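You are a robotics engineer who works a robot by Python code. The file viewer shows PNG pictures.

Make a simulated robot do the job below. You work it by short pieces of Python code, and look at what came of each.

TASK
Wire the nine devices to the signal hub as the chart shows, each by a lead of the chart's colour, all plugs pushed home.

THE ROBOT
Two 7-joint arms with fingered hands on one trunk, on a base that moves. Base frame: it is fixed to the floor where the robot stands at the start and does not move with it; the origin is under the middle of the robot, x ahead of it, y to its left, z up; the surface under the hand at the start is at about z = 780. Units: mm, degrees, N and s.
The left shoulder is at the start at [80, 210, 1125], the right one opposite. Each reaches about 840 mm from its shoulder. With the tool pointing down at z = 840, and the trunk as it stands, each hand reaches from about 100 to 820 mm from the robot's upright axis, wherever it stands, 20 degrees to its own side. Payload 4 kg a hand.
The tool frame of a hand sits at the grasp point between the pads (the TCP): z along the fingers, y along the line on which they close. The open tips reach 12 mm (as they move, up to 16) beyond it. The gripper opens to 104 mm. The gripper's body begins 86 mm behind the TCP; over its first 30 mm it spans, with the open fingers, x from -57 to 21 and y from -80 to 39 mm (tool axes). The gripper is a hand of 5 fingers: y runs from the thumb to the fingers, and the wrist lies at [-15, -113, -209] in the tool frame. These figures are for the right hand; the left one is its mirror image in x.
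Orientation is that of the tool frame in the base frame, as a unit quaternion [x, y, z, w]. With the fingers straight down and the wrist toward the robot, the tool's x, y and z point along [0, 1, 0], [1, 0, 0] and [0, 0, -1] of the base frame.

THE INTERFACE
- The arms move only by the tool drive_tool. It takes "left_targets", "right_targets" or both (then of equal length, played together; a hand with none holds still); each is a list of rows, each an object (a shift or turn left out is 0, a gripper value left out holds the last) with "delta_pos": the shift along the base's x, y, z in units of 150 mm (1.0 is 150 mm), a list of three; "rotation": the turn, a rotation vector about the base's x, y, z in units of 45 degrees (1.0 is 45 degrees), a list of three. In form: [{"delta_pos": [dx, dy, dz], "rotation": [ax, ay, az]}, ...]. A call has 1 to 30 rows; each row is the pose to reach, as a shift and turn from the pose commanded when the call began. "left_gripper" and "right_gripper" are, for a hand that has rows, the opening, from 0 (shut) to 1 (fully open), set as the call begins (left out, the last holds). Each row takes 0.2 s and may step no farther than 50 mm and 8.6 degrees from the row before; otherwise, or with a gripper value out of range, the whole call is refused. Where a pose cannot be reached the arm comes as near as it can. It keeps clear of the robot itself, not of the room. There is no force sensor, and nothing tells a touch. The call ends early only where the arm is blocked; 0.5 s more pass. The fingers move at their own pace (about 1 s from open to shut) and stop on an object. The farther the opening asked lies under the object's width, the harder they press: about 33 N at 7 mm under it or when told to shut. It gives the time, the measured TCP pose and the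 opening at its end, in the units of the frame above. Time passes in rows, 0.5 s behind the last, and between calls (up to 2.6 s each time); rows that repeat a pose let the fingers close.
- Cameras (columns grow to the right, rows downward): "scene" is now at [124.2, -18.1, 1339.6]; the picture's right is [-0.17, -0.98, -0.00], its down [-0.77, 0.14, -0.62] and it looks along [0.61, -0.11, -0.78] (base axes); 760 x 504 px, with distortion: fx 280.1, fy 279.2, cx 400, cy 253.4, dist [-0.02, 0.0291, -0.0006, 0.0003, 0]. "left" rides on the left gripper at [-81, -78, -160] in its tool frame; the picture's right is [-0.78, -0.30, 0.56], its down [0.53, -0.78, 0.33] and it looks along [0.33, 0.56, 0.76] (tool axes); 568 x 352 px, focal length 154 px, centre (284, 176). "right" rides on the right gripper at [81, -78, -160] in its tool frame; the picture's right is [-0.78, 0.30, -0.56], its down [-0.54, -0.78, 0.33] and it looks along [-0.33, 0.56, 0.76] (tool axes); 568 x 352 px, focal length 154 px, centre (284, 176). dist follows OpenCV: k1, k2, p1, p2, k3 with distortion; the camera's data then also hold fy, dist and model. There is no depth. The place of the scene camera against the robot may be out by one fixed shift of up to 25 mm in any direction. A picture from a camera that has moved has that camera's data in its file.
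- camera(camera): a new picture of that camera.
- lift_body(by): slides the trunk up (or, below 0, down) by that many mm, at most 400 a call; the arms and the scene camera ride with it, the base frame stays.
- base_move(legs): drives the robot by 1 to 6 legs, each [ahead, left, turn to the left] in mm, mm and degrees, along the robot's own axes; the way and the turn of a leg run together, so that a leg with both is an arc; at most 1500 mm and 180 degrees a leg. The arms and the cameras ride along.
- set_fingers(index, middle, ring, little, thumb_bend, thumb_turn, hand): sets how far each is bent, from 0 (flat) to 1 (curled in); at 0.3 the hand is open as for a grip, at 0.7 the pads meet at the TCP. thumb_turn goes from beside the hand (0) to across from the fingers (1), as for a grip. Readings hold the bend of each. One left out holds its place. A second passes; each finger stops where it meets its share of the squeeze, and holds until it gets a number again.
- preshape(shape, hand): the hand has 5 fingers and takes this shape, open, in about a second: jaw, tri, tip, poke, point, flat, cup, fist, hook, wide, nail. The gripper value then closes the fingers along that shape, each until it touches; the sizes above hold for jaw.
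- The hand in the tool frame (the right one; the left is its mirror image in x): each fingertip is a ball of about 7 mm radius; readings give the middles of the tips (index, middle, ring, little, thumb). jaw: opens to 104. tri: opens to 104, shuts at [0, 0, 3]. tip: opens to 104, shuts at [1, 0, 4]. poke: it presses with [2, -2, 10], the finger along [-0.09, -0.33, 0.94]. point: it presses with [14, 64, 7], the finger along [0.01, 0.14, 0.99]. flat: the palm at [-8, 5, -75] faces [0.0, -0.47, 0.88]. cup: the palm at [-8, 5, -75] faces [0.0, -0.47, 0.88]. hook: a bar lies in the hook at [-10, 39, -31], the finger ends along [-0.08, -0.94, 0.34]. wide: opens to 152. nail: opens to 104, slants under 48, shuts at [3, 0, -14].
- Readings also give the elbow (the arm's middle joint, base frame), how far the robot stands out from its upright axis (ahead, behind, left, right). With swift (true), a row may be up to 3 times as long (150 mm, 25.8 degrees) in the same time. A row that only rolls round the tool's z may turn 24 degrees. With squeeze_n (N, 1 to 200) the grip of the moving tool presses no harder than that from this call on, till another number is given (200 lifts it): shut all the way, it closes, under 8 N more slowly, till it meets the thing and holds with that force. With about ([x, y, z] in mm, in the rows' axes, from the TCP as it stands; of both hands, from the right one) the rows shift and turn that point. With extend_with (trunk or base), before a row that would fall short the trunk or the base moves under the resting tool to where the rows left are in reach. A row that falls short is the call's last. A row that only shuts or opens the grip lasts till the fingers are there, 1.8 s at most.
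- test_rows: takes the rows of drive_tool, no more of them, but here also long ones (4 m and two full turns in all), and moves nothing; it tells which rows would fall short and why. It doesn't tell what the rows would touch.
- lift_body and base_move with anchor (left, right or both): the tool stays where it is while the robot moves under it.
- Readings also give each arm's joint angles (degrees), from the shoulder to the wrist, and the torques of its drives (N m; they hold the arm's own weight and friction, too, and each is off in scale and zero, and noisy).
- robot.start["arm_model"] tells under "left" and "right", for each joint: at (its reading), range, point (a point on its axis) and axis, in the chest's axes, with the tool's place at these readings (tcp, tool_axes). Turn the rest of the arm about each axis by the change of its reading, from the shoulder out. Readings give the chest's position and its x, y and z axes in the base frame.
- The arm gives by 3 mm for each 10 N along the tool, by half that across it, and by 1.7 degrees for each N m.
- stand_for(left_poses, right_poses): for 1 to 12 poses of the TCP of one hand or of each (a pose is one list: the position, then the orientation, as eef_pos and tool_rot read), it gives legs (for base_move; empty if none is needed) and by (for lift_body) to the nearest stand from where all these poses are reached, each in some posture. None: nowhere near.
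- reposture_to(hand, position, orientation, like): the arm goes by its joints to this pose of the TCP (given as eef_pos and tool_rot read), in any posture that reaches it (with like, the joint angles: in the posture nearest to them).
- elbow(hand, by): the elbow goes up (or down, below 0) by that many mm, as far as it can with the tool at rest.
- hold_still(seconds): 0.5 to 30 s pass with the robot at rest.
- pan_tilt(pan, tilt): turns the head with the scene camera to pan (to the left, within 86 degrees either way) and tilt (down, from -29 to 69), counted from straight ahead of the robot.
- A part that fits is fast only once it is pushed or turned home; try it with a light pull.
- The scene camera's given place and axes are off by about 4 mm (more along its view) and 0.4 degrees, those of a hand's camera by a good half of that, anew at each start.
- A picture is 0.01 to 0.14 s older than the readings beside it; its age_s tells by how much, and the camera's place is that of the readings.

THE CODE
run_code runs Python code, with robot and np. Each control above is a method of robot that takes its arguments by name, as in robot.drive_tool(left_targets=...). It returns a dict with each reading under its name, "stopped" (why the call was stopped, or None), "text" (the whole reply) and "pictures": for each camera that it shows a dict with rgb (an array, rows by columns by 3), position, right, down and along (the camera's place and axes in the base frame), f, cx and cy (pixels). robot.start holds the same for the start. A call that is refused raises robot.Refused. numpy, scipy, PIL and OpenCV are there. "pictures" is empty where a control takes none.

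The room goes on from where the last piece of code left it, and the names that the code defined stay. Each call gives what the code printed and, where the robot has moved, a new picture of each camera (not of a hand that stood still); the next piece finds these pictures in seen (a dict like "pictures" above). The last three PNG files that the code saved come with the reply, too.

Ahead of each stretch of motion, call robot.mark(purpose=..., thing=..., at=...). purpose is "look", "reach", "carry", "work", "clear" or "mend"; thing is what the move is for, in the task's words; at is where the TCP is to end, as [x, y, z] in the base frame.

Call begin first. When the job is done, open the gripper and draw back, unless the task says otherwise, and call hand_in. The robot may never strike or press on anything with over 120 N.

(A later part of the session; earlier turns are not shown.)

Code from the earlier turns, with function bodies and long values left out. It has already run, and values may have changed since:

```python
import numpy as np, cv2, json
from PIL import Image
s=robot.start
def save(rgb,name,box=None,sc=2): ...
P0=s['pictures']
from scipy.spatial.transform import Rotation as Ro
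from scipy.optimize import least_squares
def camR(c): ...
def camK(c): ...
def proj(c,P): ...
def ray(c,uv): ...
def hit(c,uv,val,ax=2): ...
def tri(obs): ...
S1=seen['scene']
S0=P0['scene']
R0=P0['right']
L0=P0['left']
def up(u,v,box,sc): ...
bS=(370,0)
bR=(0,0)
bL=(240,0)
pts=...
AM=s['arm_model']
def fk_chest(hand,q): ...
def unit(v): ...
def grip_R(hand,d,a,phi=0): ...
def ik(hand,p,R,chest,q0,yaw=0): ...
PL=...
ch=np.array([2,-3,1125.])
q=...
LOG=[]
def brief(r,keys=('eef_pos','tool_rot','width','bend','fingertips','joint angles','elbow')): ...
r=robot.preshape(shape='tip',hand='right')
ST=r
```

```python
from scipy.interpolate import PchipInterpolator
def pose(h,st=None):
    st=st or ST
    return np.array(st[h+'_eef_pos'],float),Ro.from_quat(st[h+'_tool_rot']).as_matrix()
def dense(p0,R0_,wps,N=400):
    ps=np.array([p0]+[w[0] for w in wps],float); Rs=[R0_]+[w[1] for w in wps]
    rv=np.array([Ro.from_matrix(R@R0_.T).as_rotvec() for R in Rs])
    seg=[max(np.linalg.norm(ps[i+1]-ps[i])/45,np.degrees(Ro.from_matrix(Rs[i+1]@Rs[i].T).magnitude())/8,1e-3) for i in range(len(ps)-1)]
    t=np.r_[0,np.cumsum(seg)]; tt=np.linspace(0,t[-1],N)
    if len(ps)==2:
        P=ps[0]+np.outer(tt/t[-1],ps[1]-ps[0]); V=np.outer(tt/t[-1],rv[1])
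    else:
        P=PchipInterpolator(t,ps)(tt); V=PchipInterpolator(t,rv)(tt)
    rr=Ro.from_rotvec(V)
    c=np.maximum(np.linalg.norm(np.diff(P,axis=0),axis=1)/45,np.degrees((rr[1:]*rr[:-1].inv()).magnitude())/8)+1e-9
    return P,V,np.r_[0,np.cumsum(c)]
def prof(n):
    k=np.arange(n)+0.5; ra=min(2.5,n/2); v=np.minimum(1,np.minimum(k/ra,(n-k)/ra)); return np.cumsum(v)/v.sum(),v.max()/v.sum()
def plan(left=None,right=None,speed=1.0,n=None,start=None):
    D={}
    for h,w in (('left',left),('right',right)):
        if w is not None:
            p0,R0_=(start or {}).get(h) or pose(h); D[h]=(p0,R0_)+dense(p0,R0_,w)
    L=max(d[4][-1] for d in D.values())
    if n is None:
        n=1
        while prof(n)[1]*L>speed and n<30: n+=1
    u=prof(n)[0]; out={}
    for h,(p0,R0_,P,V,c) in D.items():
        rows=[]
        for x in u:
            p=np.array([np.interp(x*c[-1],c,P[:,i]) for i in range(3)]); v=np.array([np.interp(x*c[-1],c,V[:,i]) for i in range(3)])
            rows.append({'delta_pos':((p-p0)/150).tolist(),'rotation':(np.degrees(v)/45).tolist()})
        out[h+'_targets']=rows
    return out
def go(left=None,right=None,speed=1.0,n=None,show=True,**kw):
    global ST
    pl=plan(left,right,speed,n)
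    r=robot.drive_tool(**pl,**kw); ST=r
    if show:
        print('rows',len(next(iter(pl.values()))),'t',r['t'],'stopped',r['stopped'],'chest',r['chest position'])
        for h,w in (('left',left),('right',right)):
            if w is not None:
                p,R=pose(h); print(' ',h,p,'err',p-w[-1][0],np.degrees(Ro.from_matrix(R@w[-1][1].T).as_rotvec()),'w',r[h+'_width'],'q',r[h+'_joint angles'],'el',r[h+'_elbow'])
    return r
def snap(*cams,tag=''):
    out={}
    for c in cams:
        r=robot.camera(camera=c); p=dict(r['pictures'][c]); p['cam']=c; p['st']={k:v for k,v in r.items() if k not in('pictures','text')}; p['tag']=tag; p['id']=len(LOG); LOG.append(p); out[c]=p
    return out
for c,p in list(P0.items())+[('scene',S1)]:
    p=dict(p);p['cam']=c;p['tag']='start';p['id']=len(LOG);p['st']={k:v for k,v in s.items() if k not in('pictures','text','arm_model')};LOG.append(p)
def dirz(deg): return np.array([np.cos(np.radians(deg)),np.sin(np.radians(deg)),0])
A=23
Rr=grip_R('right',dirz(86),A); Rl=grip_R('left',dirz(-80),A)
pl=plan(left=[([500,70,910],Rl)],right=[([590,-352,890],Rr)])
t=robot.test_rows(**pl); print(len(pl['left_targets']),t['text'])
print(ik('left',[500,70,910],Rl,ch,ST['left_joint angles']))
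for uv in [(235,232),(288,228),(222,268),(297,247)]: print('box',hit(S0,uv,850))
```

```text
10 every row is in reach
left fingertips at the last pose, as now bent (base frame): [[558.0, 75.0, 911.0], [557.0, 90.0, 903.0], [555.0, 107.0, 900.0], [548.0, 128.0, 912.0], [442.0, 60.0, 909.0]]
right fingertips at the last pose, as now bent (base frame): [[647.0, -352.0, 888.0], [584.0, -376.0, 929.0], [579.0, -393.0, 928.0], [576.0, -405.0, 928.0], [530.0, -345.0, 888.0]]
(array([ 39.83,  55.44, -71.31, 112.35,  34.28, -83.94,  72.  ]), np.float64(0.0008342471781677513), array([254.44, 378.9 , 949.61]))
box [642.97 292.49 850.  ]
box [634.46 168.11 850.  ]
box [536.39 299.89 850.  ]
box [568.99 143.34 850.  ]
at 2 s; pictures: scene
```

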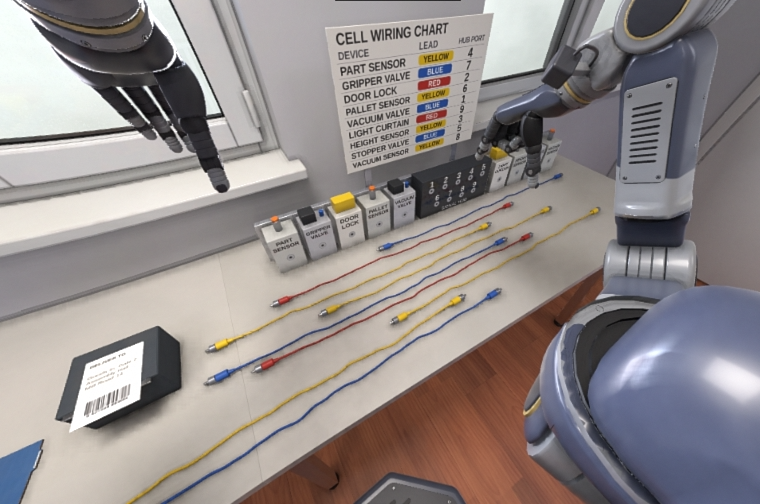

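```python
robot.mark(purpose='reach',thing='left plug of the blue lead nearest the devices',at=[612,-352,795])
r=go(left=[([500,50,910],Rl)],right=[([590,-352,885],Rr)],speed=0.85,right_gripper=0.33)
brief(r)
I=snap('right','left','scene',tag='hover1L')
save(I['right']['rgb'],'a.png',None,3); save(I['left']['rgb'],'b.png',(280,0,568,250),5); save(I['scene']['rgb'],'c.png',(250,100,520,330),5)
```

```text
rows 11 t 5.5 stopped None chest [3.7, -0.9, 1125.8]
  left [499.7  51.4 911.9] err [-0.3  1.4  1.9] [-0.29  0.36  0.02] w 103.7 q [39.5, 68.4, -81.0, 112.2, 40.2, -77.8, 85.3] el [281.1, 401.4, 1012.6]
  right [ 589.5 -350.1  884.6] err [-0.5  1.9 -0.4] [ 0.11 -0.1   0.01] w 36.2 q [58.2, 55.5, -49.1, 75.5, 62.5, -74.3, 7.1] el [194.9, -421.1, 948.2]
t 5.5 stopped None base [-0.9, -2.6, -0.1] chest [3.7, -0.9, 1125.8]
  left eef_pos=[499.7, 51.4, 911.9] tool_rot=[0.629, 0.751, -0.132, 0.152] width=103.7 bend=[0.3, 0.3, 0.3, 0.3, 0.3, 0.97] fingertips=[[-5.7, 57.1, 2.2], [10.8, 58.6, 4.0], [28.8, 60.3, -0.7], [43.1, 56.9, -18.6], [-0.5, -59.2, 2.2]] joint angles=[39.5, 68.4, -81.0, 112.2, 40.2, -77.8, 85.3] elbow=[281.1, 401.4, 1012.6]
  right eef_pos=[589.5, -350.1, 884.6] tool_rot=[0.716, 0.668, 0.147, -0.136] width=36.2 bend=[0.57, 0.93, 0.95, 0.96, 0.57, 1.0] fingertips=[[1.1, 23.7, 3.8], [-8.5, -4.8, -47.3], [-25.0, -6.6, -54.4], [-34.9, -8.7, -62.5], [-0.5, -25.4, 3.5]] joint angles=[58.2, 55.5, -49.1, 75.5, 62.5, -74.3, 7.1] elbow=[194.9, -421.1, 948.2]
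at 5 s; pictures: scene, right, left, a.png, b.png, c.png
```

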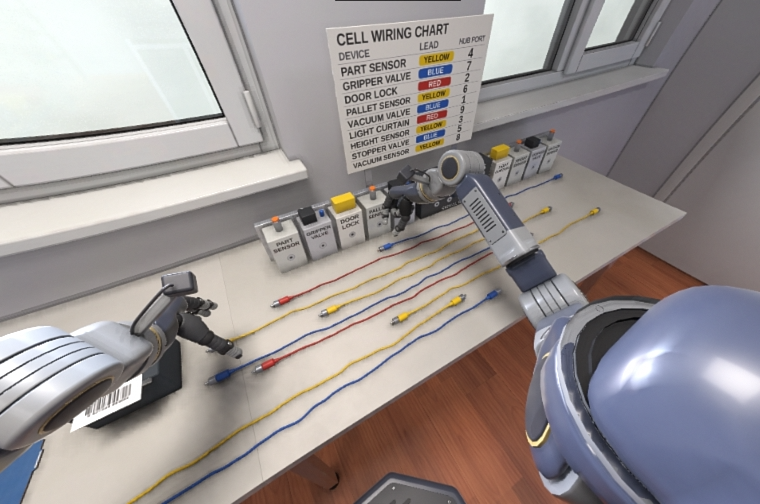

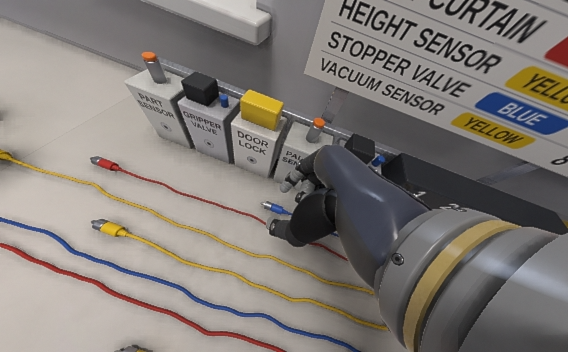

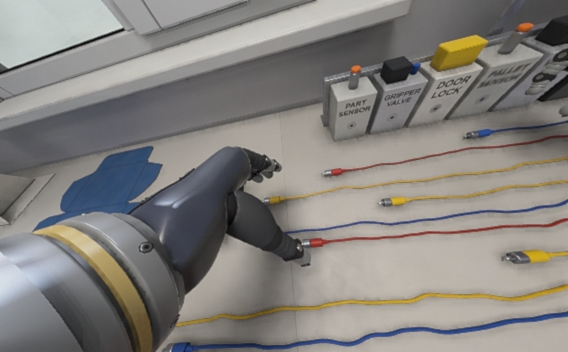

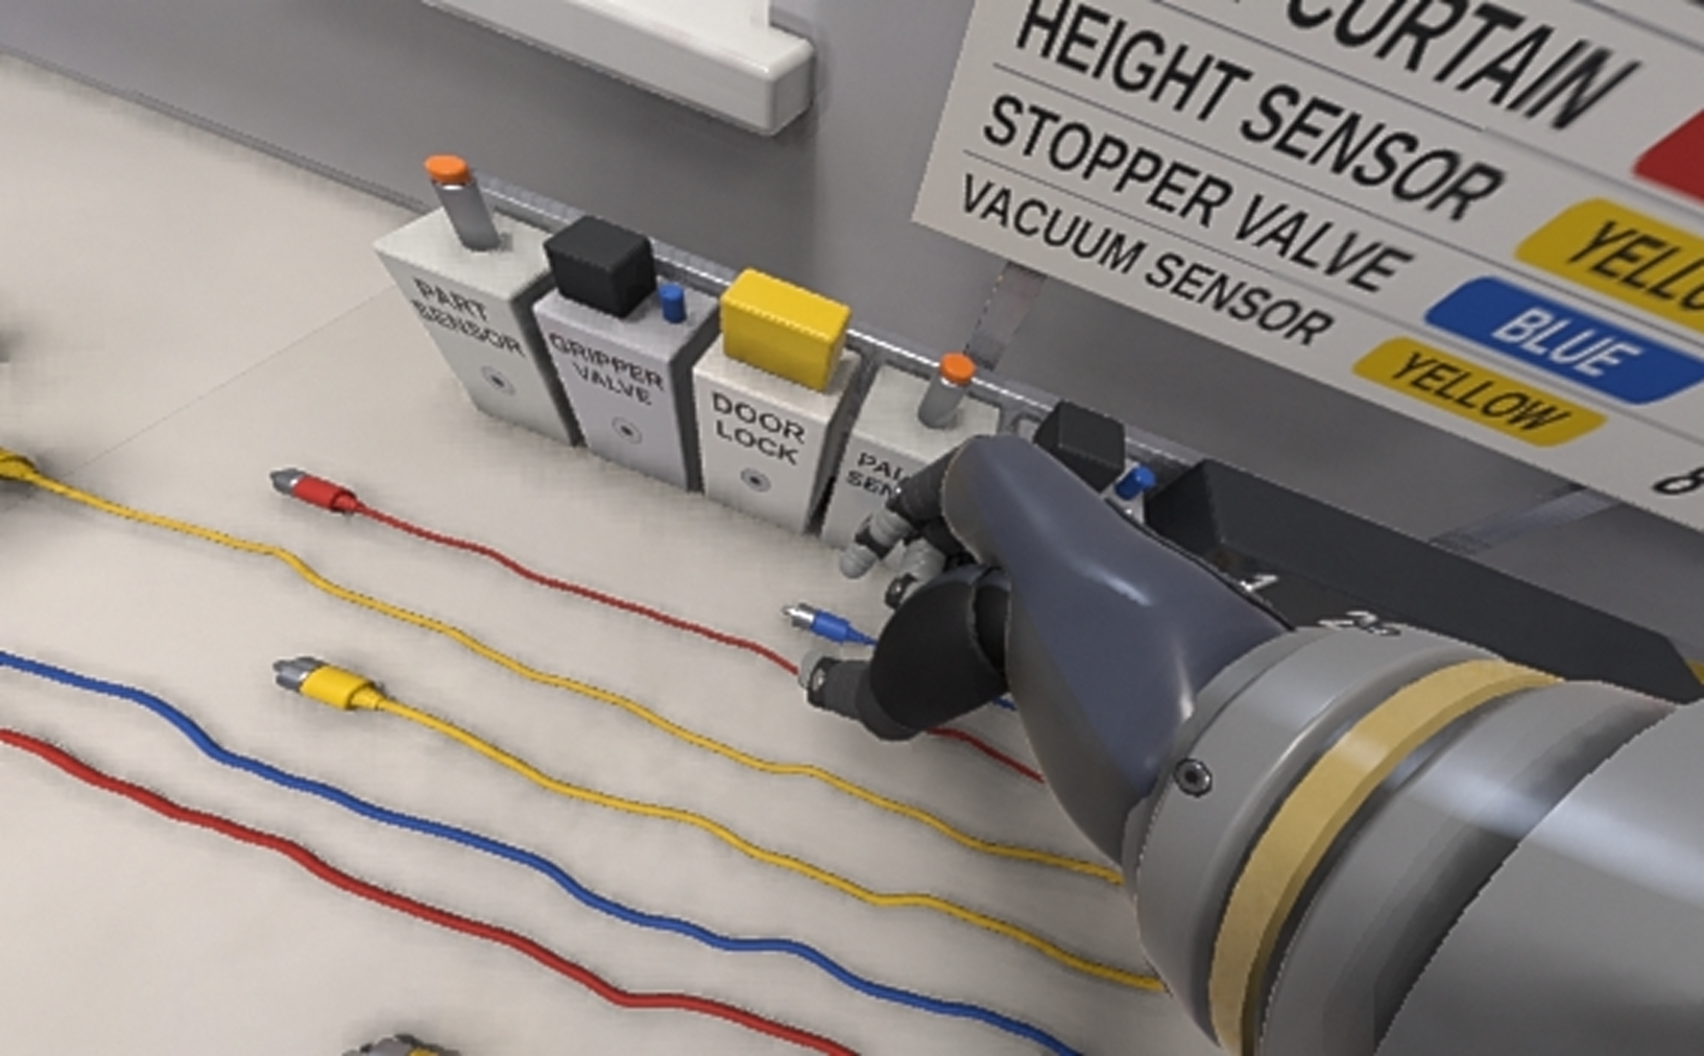

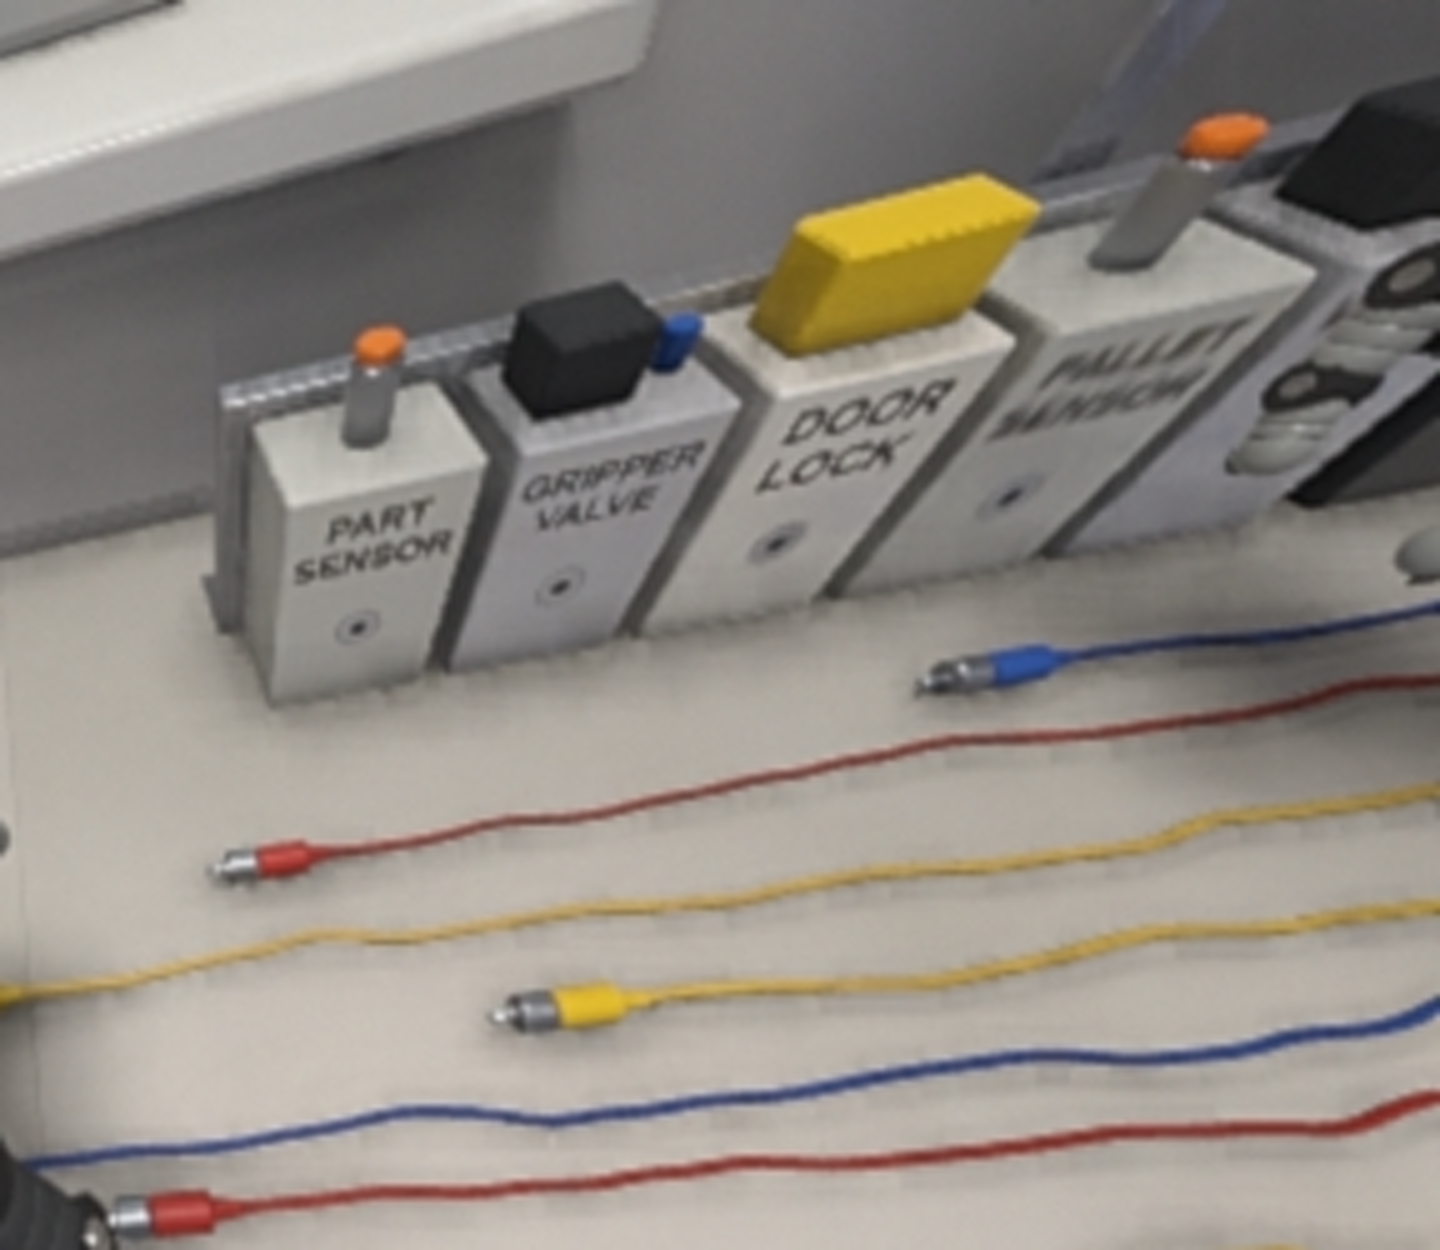

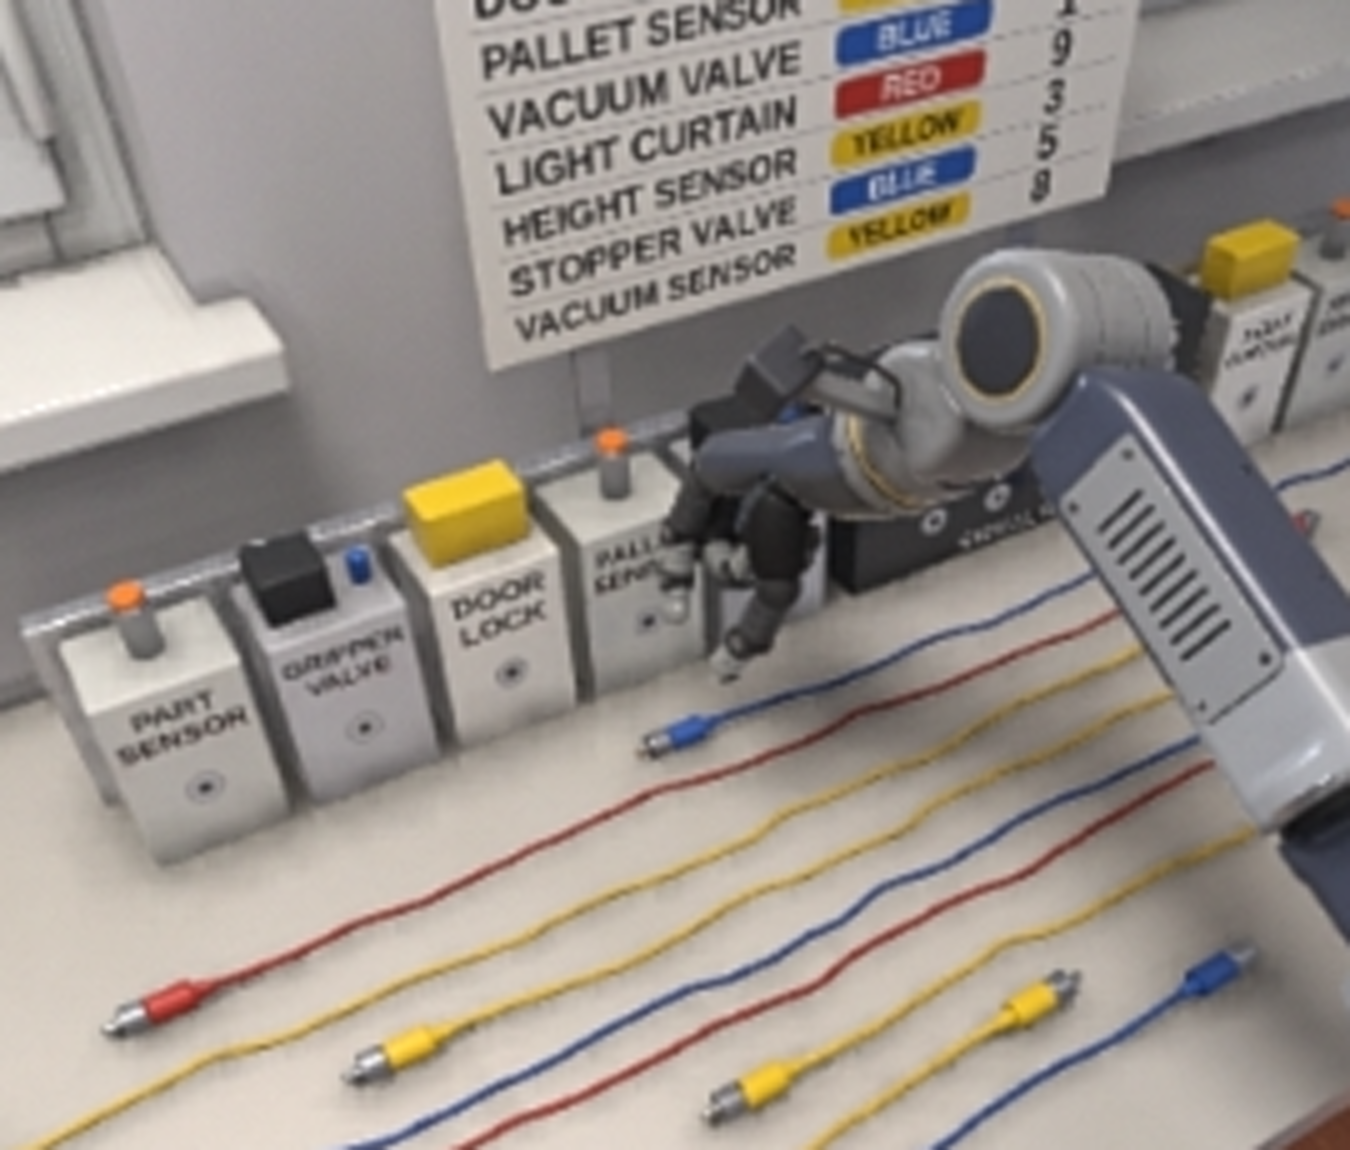

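```python
def crop(img,c,w,h=None,sc=12,interp=cv2.INTER_CUBIC):
    h=h or w; x0=int(round(c[0]))-w//2; y0=int(round(c[1]))-h//2
    pad=cv2.copyMakeBorder(img,100,100,100,100,cv2.BORDER_CONSTANT)
    return cv2.resize(np.ascontiguousarray(pad[y0+100:y0+100+h,x0+100:x0+100+w]),None,fx=sc,fy=sc,interpolation=interp),(x0,y0)
def sheet(ims,name,cols=3):
    H=max(i.shape[0] for i in ims)+4;W=max(i.shape[1] for i in ims)+4
    rows=(len(ims)+cols-1)//cols; o=np.full((rows*H,cols*W,3),255,np.uint8)
    for k,i in enumerate(ims): o[(k//cols)*H:(k//cols)*H+i.shape[0],(k%cols)*W:(k%cols)*W+i.shape[1]]=i
    Image.fromarray(o).save(name)
R1,L1,S2=I['right'],I['left'],I['scene']
sheet([crop(L1['rgb'],(532,257),70,36)[0],crop(L1['rgb'],(485,134),70,36)[0],crop(R1['rgb'],(112,228),70,36)[0],crop(R1['rgb'],(106,164),70,36)[0],crop(R1['rgb'],(275,207),70,36)[0],crop(L0['rgb'],(540,224),70,36)[0],crop(R1['rgb'],(230,152),70,36)[0],crop(L1['rgb'],(415,113),70,36)[0]],'a.png',2)
```

```text
at 5 s; pictures: a.png
```

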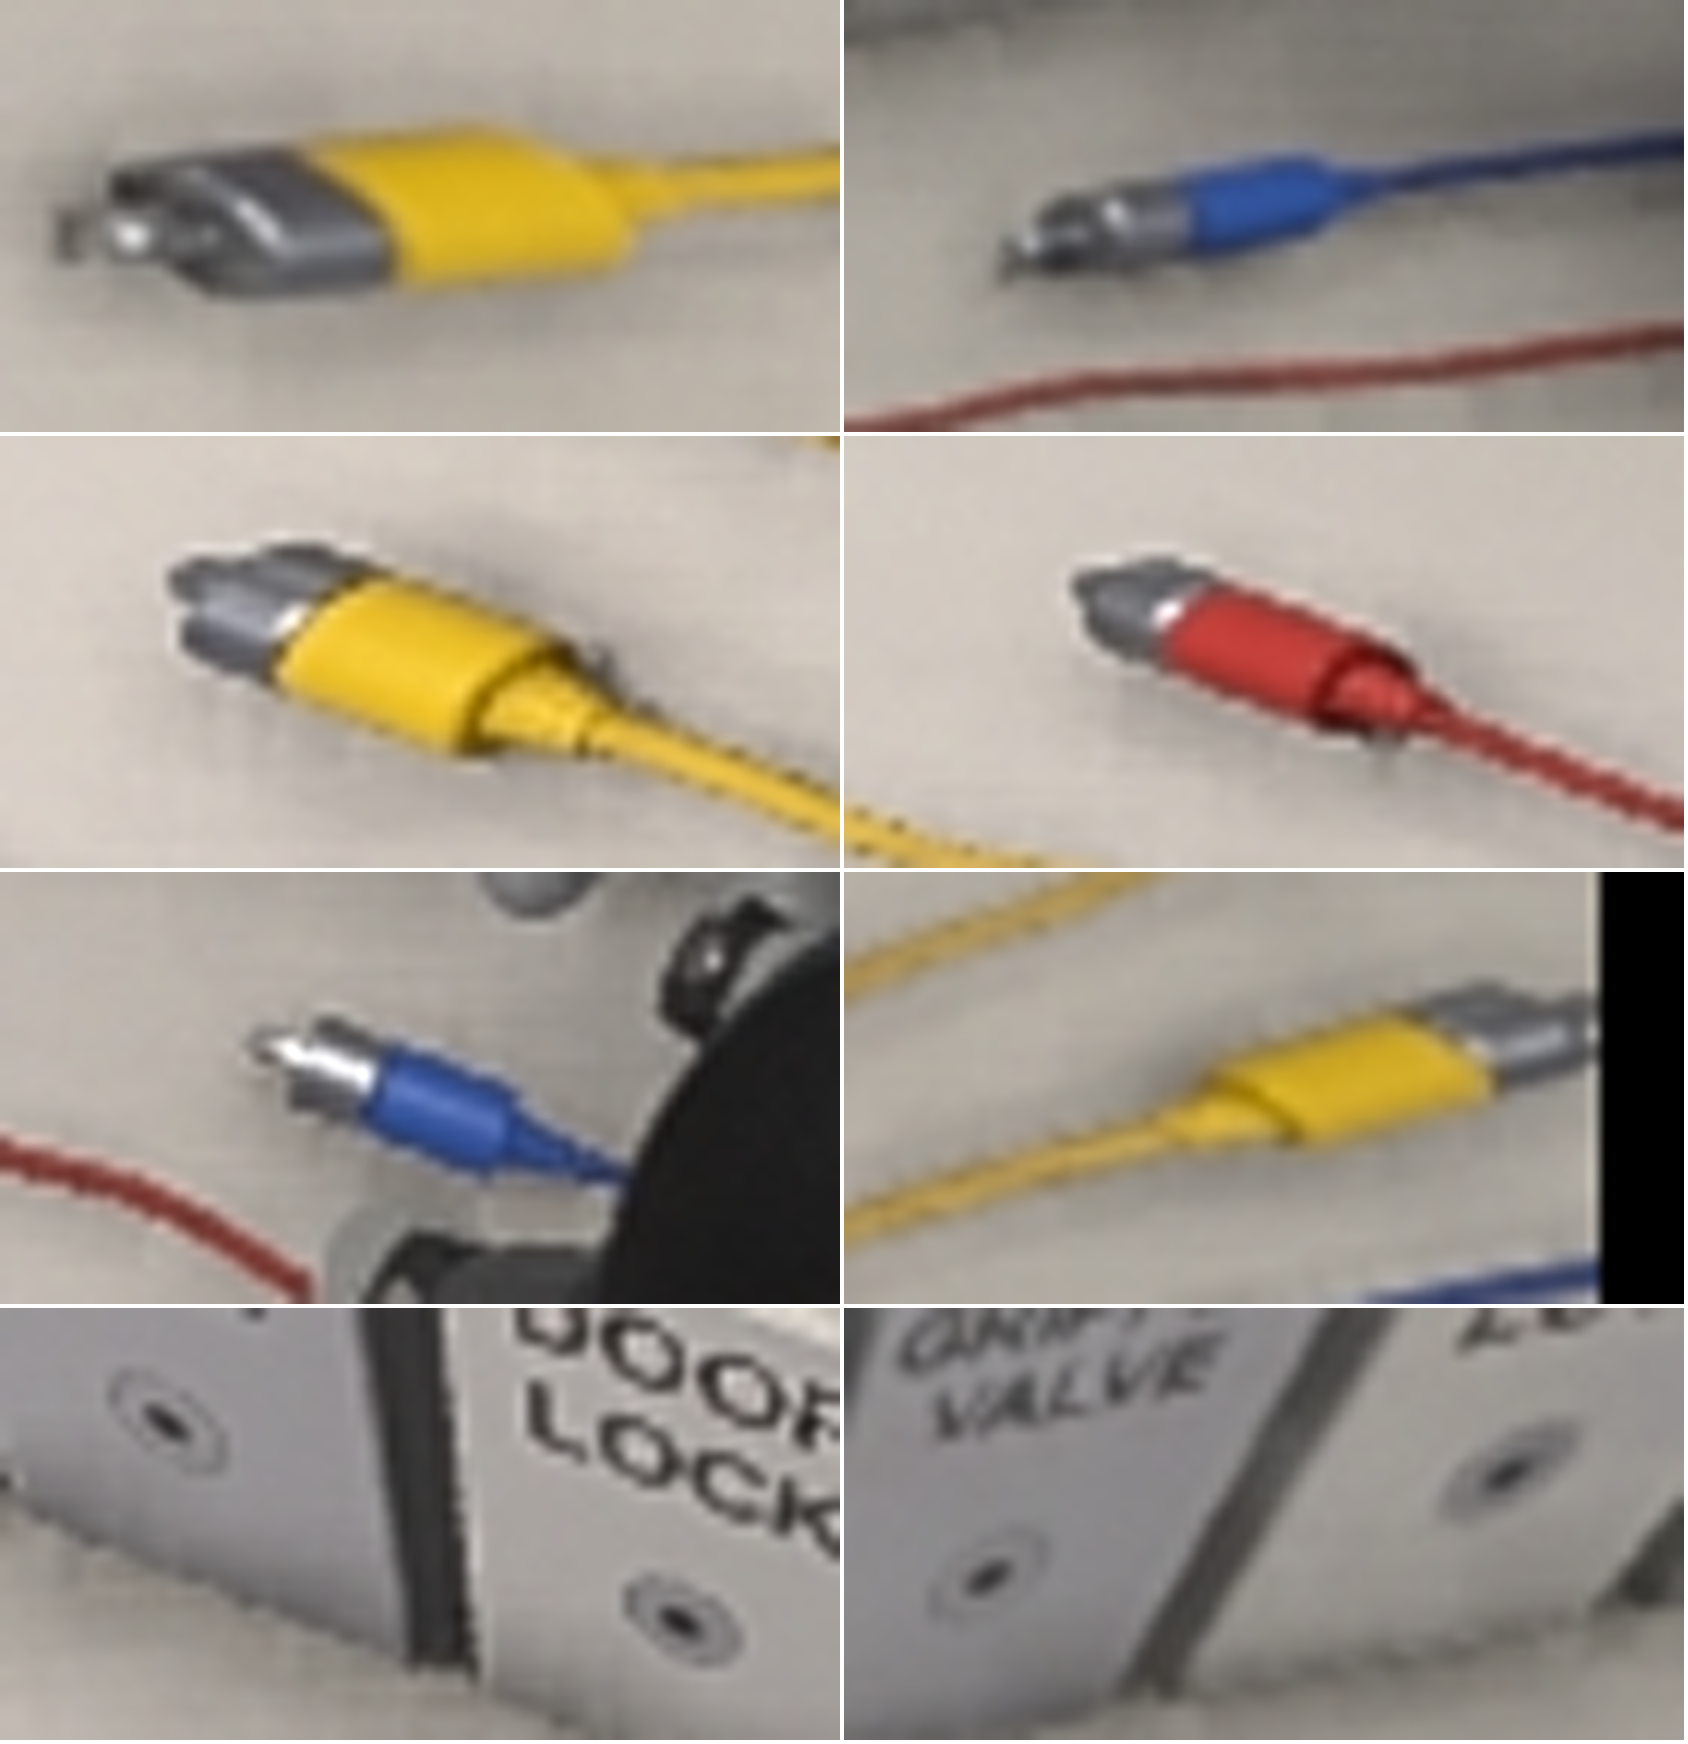

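```python
from scipy.ndimage import gaussian_filter, map_coordinates
CAL={'left':np.zeros(6),'right':np.zeros(6),'scene':np.zeros(6),'shift':np.zeros(3),'pp':-0.5}
def cc(c,cal=None,extra=None):
    """camera with corrected mount"""
    cal=cal or CAL; R=camR(c); k=cal[c['cam']]
    if extra is None: extra=c.get('fix')
    if extra is not None: k=k+extra
    pos=np.array(c['position'],float)+R.T@k[:3]
    if c['cam']=='scene': pos=pos+Ro.from_euler('z',c['st']['robot x, y, heading'][2],degrees=True).apply(cal['shift'])
    R2=Ro.from_rotvec(np.radians(k[3:])).as_matrix()@R
    o=dict(c); o.update(position=pos,right=R2[0],down=R2[1],along=R2[2],cx=c['cx']+cal['pp'],cy=c['cy']+cal['pp']); return o
def rays(c,U,V):
    if 'dist' in c:
        xy=cv2.undistortPointsIter(np.c_[U.ravel(),V.ravel()].reshape(-1,1,2).astype(float),camK(c),np.array(c['dist'],float),None,None,(3,20,1e-9))[:,0]
    else: xy=np.c_[(U.ravel()-c['cx'])/c['f'],(V.ravel()-c['cy'])/c['f']]
    d=np.c_[xy,np.ones(len(xy))]@camR(c); return (d/np.linalg.norm(d,axis=1)[:,None]).reshape(U.shape+(3,))
PSI=-4.2
def nrm(psi=None): return dirz(PSI if psi is None else psi)
def lat(psi=None): return dirz((PSI if psi is None else psi)+90)
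SIG={'left':0.8,'right':0.5,'scene':0.65}
def gray(c): return c['rgb'].astype(float)@[0.3,0.5,0.2]
def fit_socket(c,P,search=8,ro=9.3,ri=3.0,rw=14,mask=None,ret=False,hub=False):
    """c corrected camera, P guess; gives pixel of the centre, rms, contrast"""
    n,e=nrm(),lat(); z=np.array([0,0,1.]); o=c['position']
    ring=np.array([P+(rw+search)*(np.cos(t)*e+np.sin(t)*z) for t in np.linspace(0,6.28,16)]); uv=proj(c,ring)
    x0,y0=np.floor(uv.min(0)).astype(int)-3; x1,y1=np.ceil(uv.max(0)).astype(int)+3
    H,W=c['rgb'].shape[:2]; x0=max(x0,0);y0=max(y0,0);x1=min(x1,W-1);y1=min(y1,H-1)
    if x1-x0<6 or y1-y0<6 or x1-x0>160 or y1-y0>160: return None
    S=4; U,V=np.meshgrid(x0+(np.arange((x1-x0+1)*S)+0.5)/S-0.5,y0+(np.arange((y1-y0+1)*S)+0.5)/S-0.5)
    D=rays(c,U,V); X=o+D*(((P-o)@n)/(D@n))[...,None]-P; a=X@e; b=X@z
    G=gray(c)[y0:y1+1,x0:x1+1]; dn=lambda M:M.reshape(M.shape[0]//S,S,M.shape[1]//S,S).mean((1,3))
    ap,bp=dn(a),dn(b); sg=SIG[c['cam']]*S*0.85
    def res(p,w=None,full=False):
        r=np.hypot(a-p[0],b-p[1])
        f=lambda rr:dn(gaussian_filter(np.clip((rr-r)/0.5+0.5,0,1),sg,mode='nearest'))
        if w is None: w=np.hypot(ap-p[0],bp-p[1])<rw
        if mask is not None: w=w&mask[y0:y1+1,x0:x1+1]
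        if w.sum()<12: return (np.array([99.]),np.zeros(6),w) if full else np.array([99.])
        B=np.c_[np.ones(w.sum()),ap[w],bp[w],f(ro)[w],f(ro-1.6)[w],f(ri)[w]]
        k=np.linalg.lstsq(B,G[w],rcond=None)[0]; rr=B@k-G[w]
        return (rr,k,w) if full else rr
    best=None
    for u in np.arange(-search,search+0.1,2):
        for v in np.arange(-search,search+0.1,2):
            rr,k,w=res((u,v),full=True)
            if k[5]<0:
                sc=rr.std()/max(G[w].std(),1e-6)
                if best is None or sc<best[0]: best=(sc,u,v)
    if best is None: return None
    p=np.array(best[1:])
    for it in range(2):
        w=res(p,full=True)[2]; p=least_squares(lambda q:res(q,w),p,diff_step=None,x_scale=1,jac='3-point',max_nfev=15).x
    rr,k,w=res(p,full=True)
    Q=P+p[0]*e+p[1]*z
    return dict(uv=proj(c,Q)[0],off=p,q=rr.std()/G[w].std(),k=k[3:],n=int(w.sum()))
SOC={}
O=np.array([672.,-279.,832.])
for i,nm in enumerate(['PART','GRIP','DOOR','PALLET','VACV']): SOC[nm]=O+lat()*(2-i)*83.5
for c in LOG:
    for nm,P in SOC.items():
        f=fit_socket(cc(c),P,search=12)
        print(c['id'],c['cam'],nm,None if f is None else (f['uv'],f['off'],round(f['q'],2),f['k'],f['n']))
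```

```text
0 scene PART (array([399.48, 204.69]), array([-3.43,  3.49]), np.float64(0.16), array([ -48.41,   39.48, -154.87]), 66)
0 scene GRIP (array([424.26, 207.27]), array([ 12.07, -11.96]), np.float64(0.2), array([ 0.96, -0.19, -0.68]), 61)
0 scene DOOR (array([462.32, 200.09]), array([-7.6 ,  4.61]), np.float64(0.13), array([ -76.08,   45.59, -148.38]), 59)
0 scene PALLET (array([493.12, 197.88]), array([-9.85,  5.08]), np.float64(0.14), array([ -52.52,   48.21, -147.68]), 62)
0 scene VACV (array([523.45, 195.62]), array([-11.87,   5.8 ]), np.float64(0.17), array([ -45.12,   46.53, -153.86]), 59)
1 right PART (array([166.82,  73.73]), array([-1.66,  5.43]), np.float64(0.24), array([-28.94,  13.25, -92.97]), 61)
1 right GRIP (array([193.97,  95.34]), array([-1.57,  6.12]), np.float64(0.2), array([ -27.56,   19.11, -101.19]), 55)
1 right DOOR (array([218.36, 114.72]), array([-1.1 ,  6.92]), np.float64(0.16), array([ -57.91,   25.99, -122.81]), 45)
1 right PALLET (array([236.9 , 134.12]), array([  5.98, -11.65]), np.float64(0.48), array([ 9.74, -5.92,  6.39]), 36)
1 right VACV (array([260.53, 148.36]), array([0.06, 7.96]), np.float64(0.14), array([ -45.85,   48.08, -150.53]), 32)
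2 left PART (array([337.13, 169.47]), array([1.13, 5.18]), np.float64(0.26), array([-60.43,  41.21, -91.61]), 23)
2 left GRIP (array([360.72, 156.96]), array([0.66, 4.86]), np.float64(0.27), array([ -64.45,   63.83, -131.04]), 26)
2 left DOOR (array([387.43, 142.57]), array([0.11, 5.97]), np.float64(0.2), array([-48.66,   7.07, -81.15]), 35)
2 left PALLET (array([417.57, 126.59]), array([0.66, 5.57]), np.float64(0.24), array([ -42.22,   32.35, -106.04]), 44)
2 left VACV (array([452.37, 108.07]), array([0.94, 5.5 ]), np.float64(0.27), array([-25.18,  16.12, -87.98]), 50)
3 scene PART (array([290.28, 256.87]), array([-1.64,  0.67]), np.float64(0.16), array([ -54.26,   47.18, -144.93]), 77)
3 scene GRIP (array([322.17, 244.92]), array([-3.95,  1.45]), np.float64(0.17), array([ -41.44,   41.14, -143.13]), 66)
3 scene DOOR (array([351.66, 233.8 ]), array([-6.34,  2.51]), np.float64(0.12), array([ -86.29,   57.89, -150.3 ]), 58)
3 scene PALLET (array([378.97, 223.58]), array([-8.61,  3.3 ]), np.float64(0.13), array([ -53.11,   48.67, -170.13]), 54)
3 scene VACV (array([399.85, 219.55]), array([  4.72, -10.37]), np.float64(0.41), array([ 16.88, -15.71,   5.97]), 47)
4 right PART (array([165.46, 126.64]), array([-6.17,  4.17]), np.float64(0.28), array([ -38.51,   27.65, -110.34]), 115)
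4 right GRIP (array([202.37, 149.88]), array([ 13.65, -23.5 ]), np.float64(0.54), array([-14.8 ,  10.33,  -0.9 ]), 87)
4 right DOOR (array([251.3 , 159.75]), array([-3.35,  5.98]), np.float64(0.19), array([ -63.9 ,   34.47, -109.86]), 108)
4 right PALLET (array([297.02, 173.19]), array([-3.68, 18.65]), np.float64(0.42), array([10.2 , 26.61, -2.95]), 124)
4 right VACV (array([330.21, 197.44]), array([  1.73, -14.7 ]), np.float64(0.54), array([-38.63,  21.56,  -3.14]), 93)
5 left PART (array([351.12, 125.14]), array([4.34, 1.28]), np.float64(0.16), array([ -49.91,   46.85, -129.02]), 98)
5 left GRIP (array([391.54, 117.02]), array([4.64, 1.57]), np.float64(0.21), array([ -34.86,   35.05, -119.9 ]), 108)
5 left DOOR (array([434.83, 108.31]), array([5.38, 1.9 ]), np.float64(0.19), array([-44.47,  11.78, -86.25]), 124)
5 left PALLET (array([481.59,  98.98]), array([5.94, 2.02]), np.float64(0.23), array([-22.51,   7.98, -85.41]), 136)
5 left VACV (array([539.43,  84.03]), array([ 3.29, 10.54]), np.float64(0.47), array([46.18, -1.24,  8.5 ]), 165)
Traceback (most recent call last):
  File "code11", line 61, in <module>
    f=fit_socket(cc(c),P,search=12)
                 ~~^^^
  File "code11", line 9, in cc
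    if c['cam']=='scene': pos=pos+Ro.from_euler('z',c['st']['robot x, y, heading'][2],degrees=True).apply(cal['shift'])
                                                    ~~~~~~~^^^^^^^^^^^^^^^^^^^^^^^
KeyError: 'robot x, y, heading'
at 5 s; pictures: none, as the robot has not moved
```

```python
def snap(*cams,tag=''):
    out={}
    for c in cams:
        r=robot.camera(camera=c); p=dict(r['pictures'][c]); p['cam']=c; p['st']={k:v for k,v in ST.items() if k not in('pictures','text')}; p['tag']=tag; p['id']=len(LOG); LOG.append(p); out[c]=p
    return out
for c in LOG[4:]: c['st']={k:v for k,v in ST.items() if k not in('pictures','text')}
def fit_socket(c,P,search=8,ro=9.3,ri=3.0,rw=14,mask=None,hub=False):
    n,e=nrm(),lat(); z=np.array([0,0,1.]); o=c['position']
    if ((P-o)@camR(c)[2])<40 or (P-o)@n<8: return None
    u0=proj(c,P)[0]; H,W=c['rgb'].shape[:2]
    if not(4<u0[0]<W-5 and 4<u0[1]<H-5): return None
    ring=np.array([P+(rw+search)*1.1*(np.cos(t)*e+np.sin(t)*z) for t in np.linspace(0,6.28,16)]); uv=proj(c,ring)
    x0,y0=np.floor(uv.min(0)).astype(int)-3; x1,y1=np.ceil(uv.max(0)).astype(int)+3
    x0=max(x0,0);y0=max(y0,0);x1=min(x1,W-1);y1=min(y1,H-1)
    if x1-x0<6 or y1-y0<6 or x1-x0>160 or y1-y0>160: return None
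    S=4; U,V=np.meshgrid(x0+(np.arange((x1-x0+1)*S)+0.5)/S-0.5,y0+(np.arange((y1-y0+1)*S)+0.5)/S-0.5)
    D=rays(c,U,V); X=o+D*(((P-o)@n)/(D@n))[...,None]-P; a=(X@e).astype(np.float32); b=(X@z).astype(np.float32)
    G=gray(c)[y0:y1+1,x0:x1+1]; dn=lambda M:cv2.resize(M,(M.shape[1]//S,M.shape[0]//S),interpolation=cv2.INTER_AREA)
    ap,bp=dn(a),dn(b); sg=SIG[c['cam']]*S*0.85
    def res(p,w=None,full=False):
        r=np.hypot(a-np.float32(p[0]),b-np.float32(p[1]))
        f=lambda rr:dn(cv2.GaussianBlur(np.clip((rr-r)/0.7+0.5,0,1).astype(np.float32),(0,0),sg))
        if w is None: w=np.hypot(ap-p[0],bp-p[1])<rw
        if mask is not None: w=w&mask[y0:y1+1,x0:x1+1]
        if w.sum()<14: return (np.array([99.]),np.zeros(6),w) if full else np.array([99.])
        B=np.c_[np.ones(w.sum()),ap[w],bp[w],f(ro)[w],f(ro-1.6)[w],f(ri)[w]].astype(float)
        k=np.linalg.lstsq(B,G[w],rcond=None)[0]; rr=B@k-G[w]
        return (rr,k,w) if full else rr
    best=None
    for u in np.arange(-search,search+0.1,1.5):
        for v in np.arange(-search,search+0.1,1.5):
            rr,k,w=res((u,v),full=True)
            if -400<k[5]<-35 and (not hub or k[3]+k[4]>25):
                sc=rr.std()/max(G[w].std(),1e-6)
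                if best is None or sc<best[0]: best=(sc,u,v)
    if best is None: return None
    p=np.array(best[1:])
    for it in range(6):
        rr,k,w=res(p,full=True)
        if len(rr)<14: return None
        J=np.c_[(res(p+[.15,0],w)-res(p-[.15,0],w)),(res(p+[0,.15],w)-res(p-[0,.15],w))]/0.3
        st=-np.linalg.lstsq(J,rr,rcond=None)[0]; p=p+np.clip(st,-1,1)
        if abs(st).max()<0.01: break
    rr,k,w=res(p,full=True)
    if len(rr)<14: return None
    return dict(uv=proj(c,P+p[0]*e+p[1]*z)[0],off=p,q=rr.std()/G[w].std(),k=k[3:],n=int(w.sum()))
OBS={}   # (picture id, point name) -> (uv, sigma)
for nm in SOC: SOC[nm][2]=836
for c in LOG:
    for nm,P in SOC.items():
        f=fit_socket(cc(c),P,search=12)
        ok=f is not None and f['q']<0.32 and f['k'][2]<-60
        if ok: OBS[(c['id'],nm)]=(f['uv'],0.12)
        print(c['id'],c['cam'],nm,None if f is None else (f['off'].round(1).tolist(),round(float(f['q']),2)),ok,end=' | ')
    print()
```

```text
0 scene PART ([-3.4, -0.5], 0.16) True | 0 scene GRIP ([-5.5, 0.2], 0.21) True | 0 scene DOOR ([-7.6, 0.6], 0.12) True | 0 scene PALLET ([-9.8, 1.1], 0.14) True | 0 scene VACV ([-11.9, 1.8], 0.17) True | 
1 right PART ([-1.5, 1.4], 0.24) True | 1 right GRIP ([-1.6, 2.1], 0.21) True | 1 right DOOR ([-1.2, 3.0], 0.16) True | 1 right PALLET ([-1.0, 3.4], 0.19) True | 1 right VACV ([0.0, 3.9], 0.14) True | 
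2 left PART ([1.3, 1.2], 0.27) True | 2 left GRIP ([0.6, 1.2], 0.28) True | 2 left DOOR ([0.1, 1.8], 0.2) True | 2 left PALLET ([0.8, 1.9], 0.24) True | 2 left VACV ([1.1, 1.7], 0.27) True | 
3 scene PART ([-1.7, -3.4], 0.16) True | 3 scene GRIP ([-4.0, -2.5], 0.17) True | 3 scene DOOR ([-6.3, -1.5], 0.13) True | 3 scene PALLET ([-8.6, -0.7], 0.13) True | 3 scene VACV ([-11.0, -0.2], 0.15) True | 
4 right PART ([-6.2, 0.2], 0.27) True | 4 right GRIP ([-5.0, 1.2], 0.25) True | 4 right DOOR ([-3.3, 2.0], 0.19) True | 4 right PALLET ([5.6, -14.1], 0.56) False | 4 right VACV None False | 
5 left PART ([4.3, -2.8], 0.16) True | 5 left GRIP ([4.7, -2.4], 0.21) True | 5 left DOOR ([5.3, -2.1], 0.19) True | 5 left PALLET ([6.0, -1.9], 0.23) True | 5 left VACV ([0.4, 7.1], 0.42) False | 
6 scene PART ([-1.6, -3.3], 0.16) True | 6 scene GRIP ([-4.0, -2.4], 0.14) True | 6 scene DOOR ([-6.1, -1.3], 0.12) True | 6 scene PALLET ([-8.5, -0.6], 0.25) True | 6 scene VACV ([-1.7, 2.7], 0.62) False |
at 5 s; pictures: none, as the robot has not moved
```

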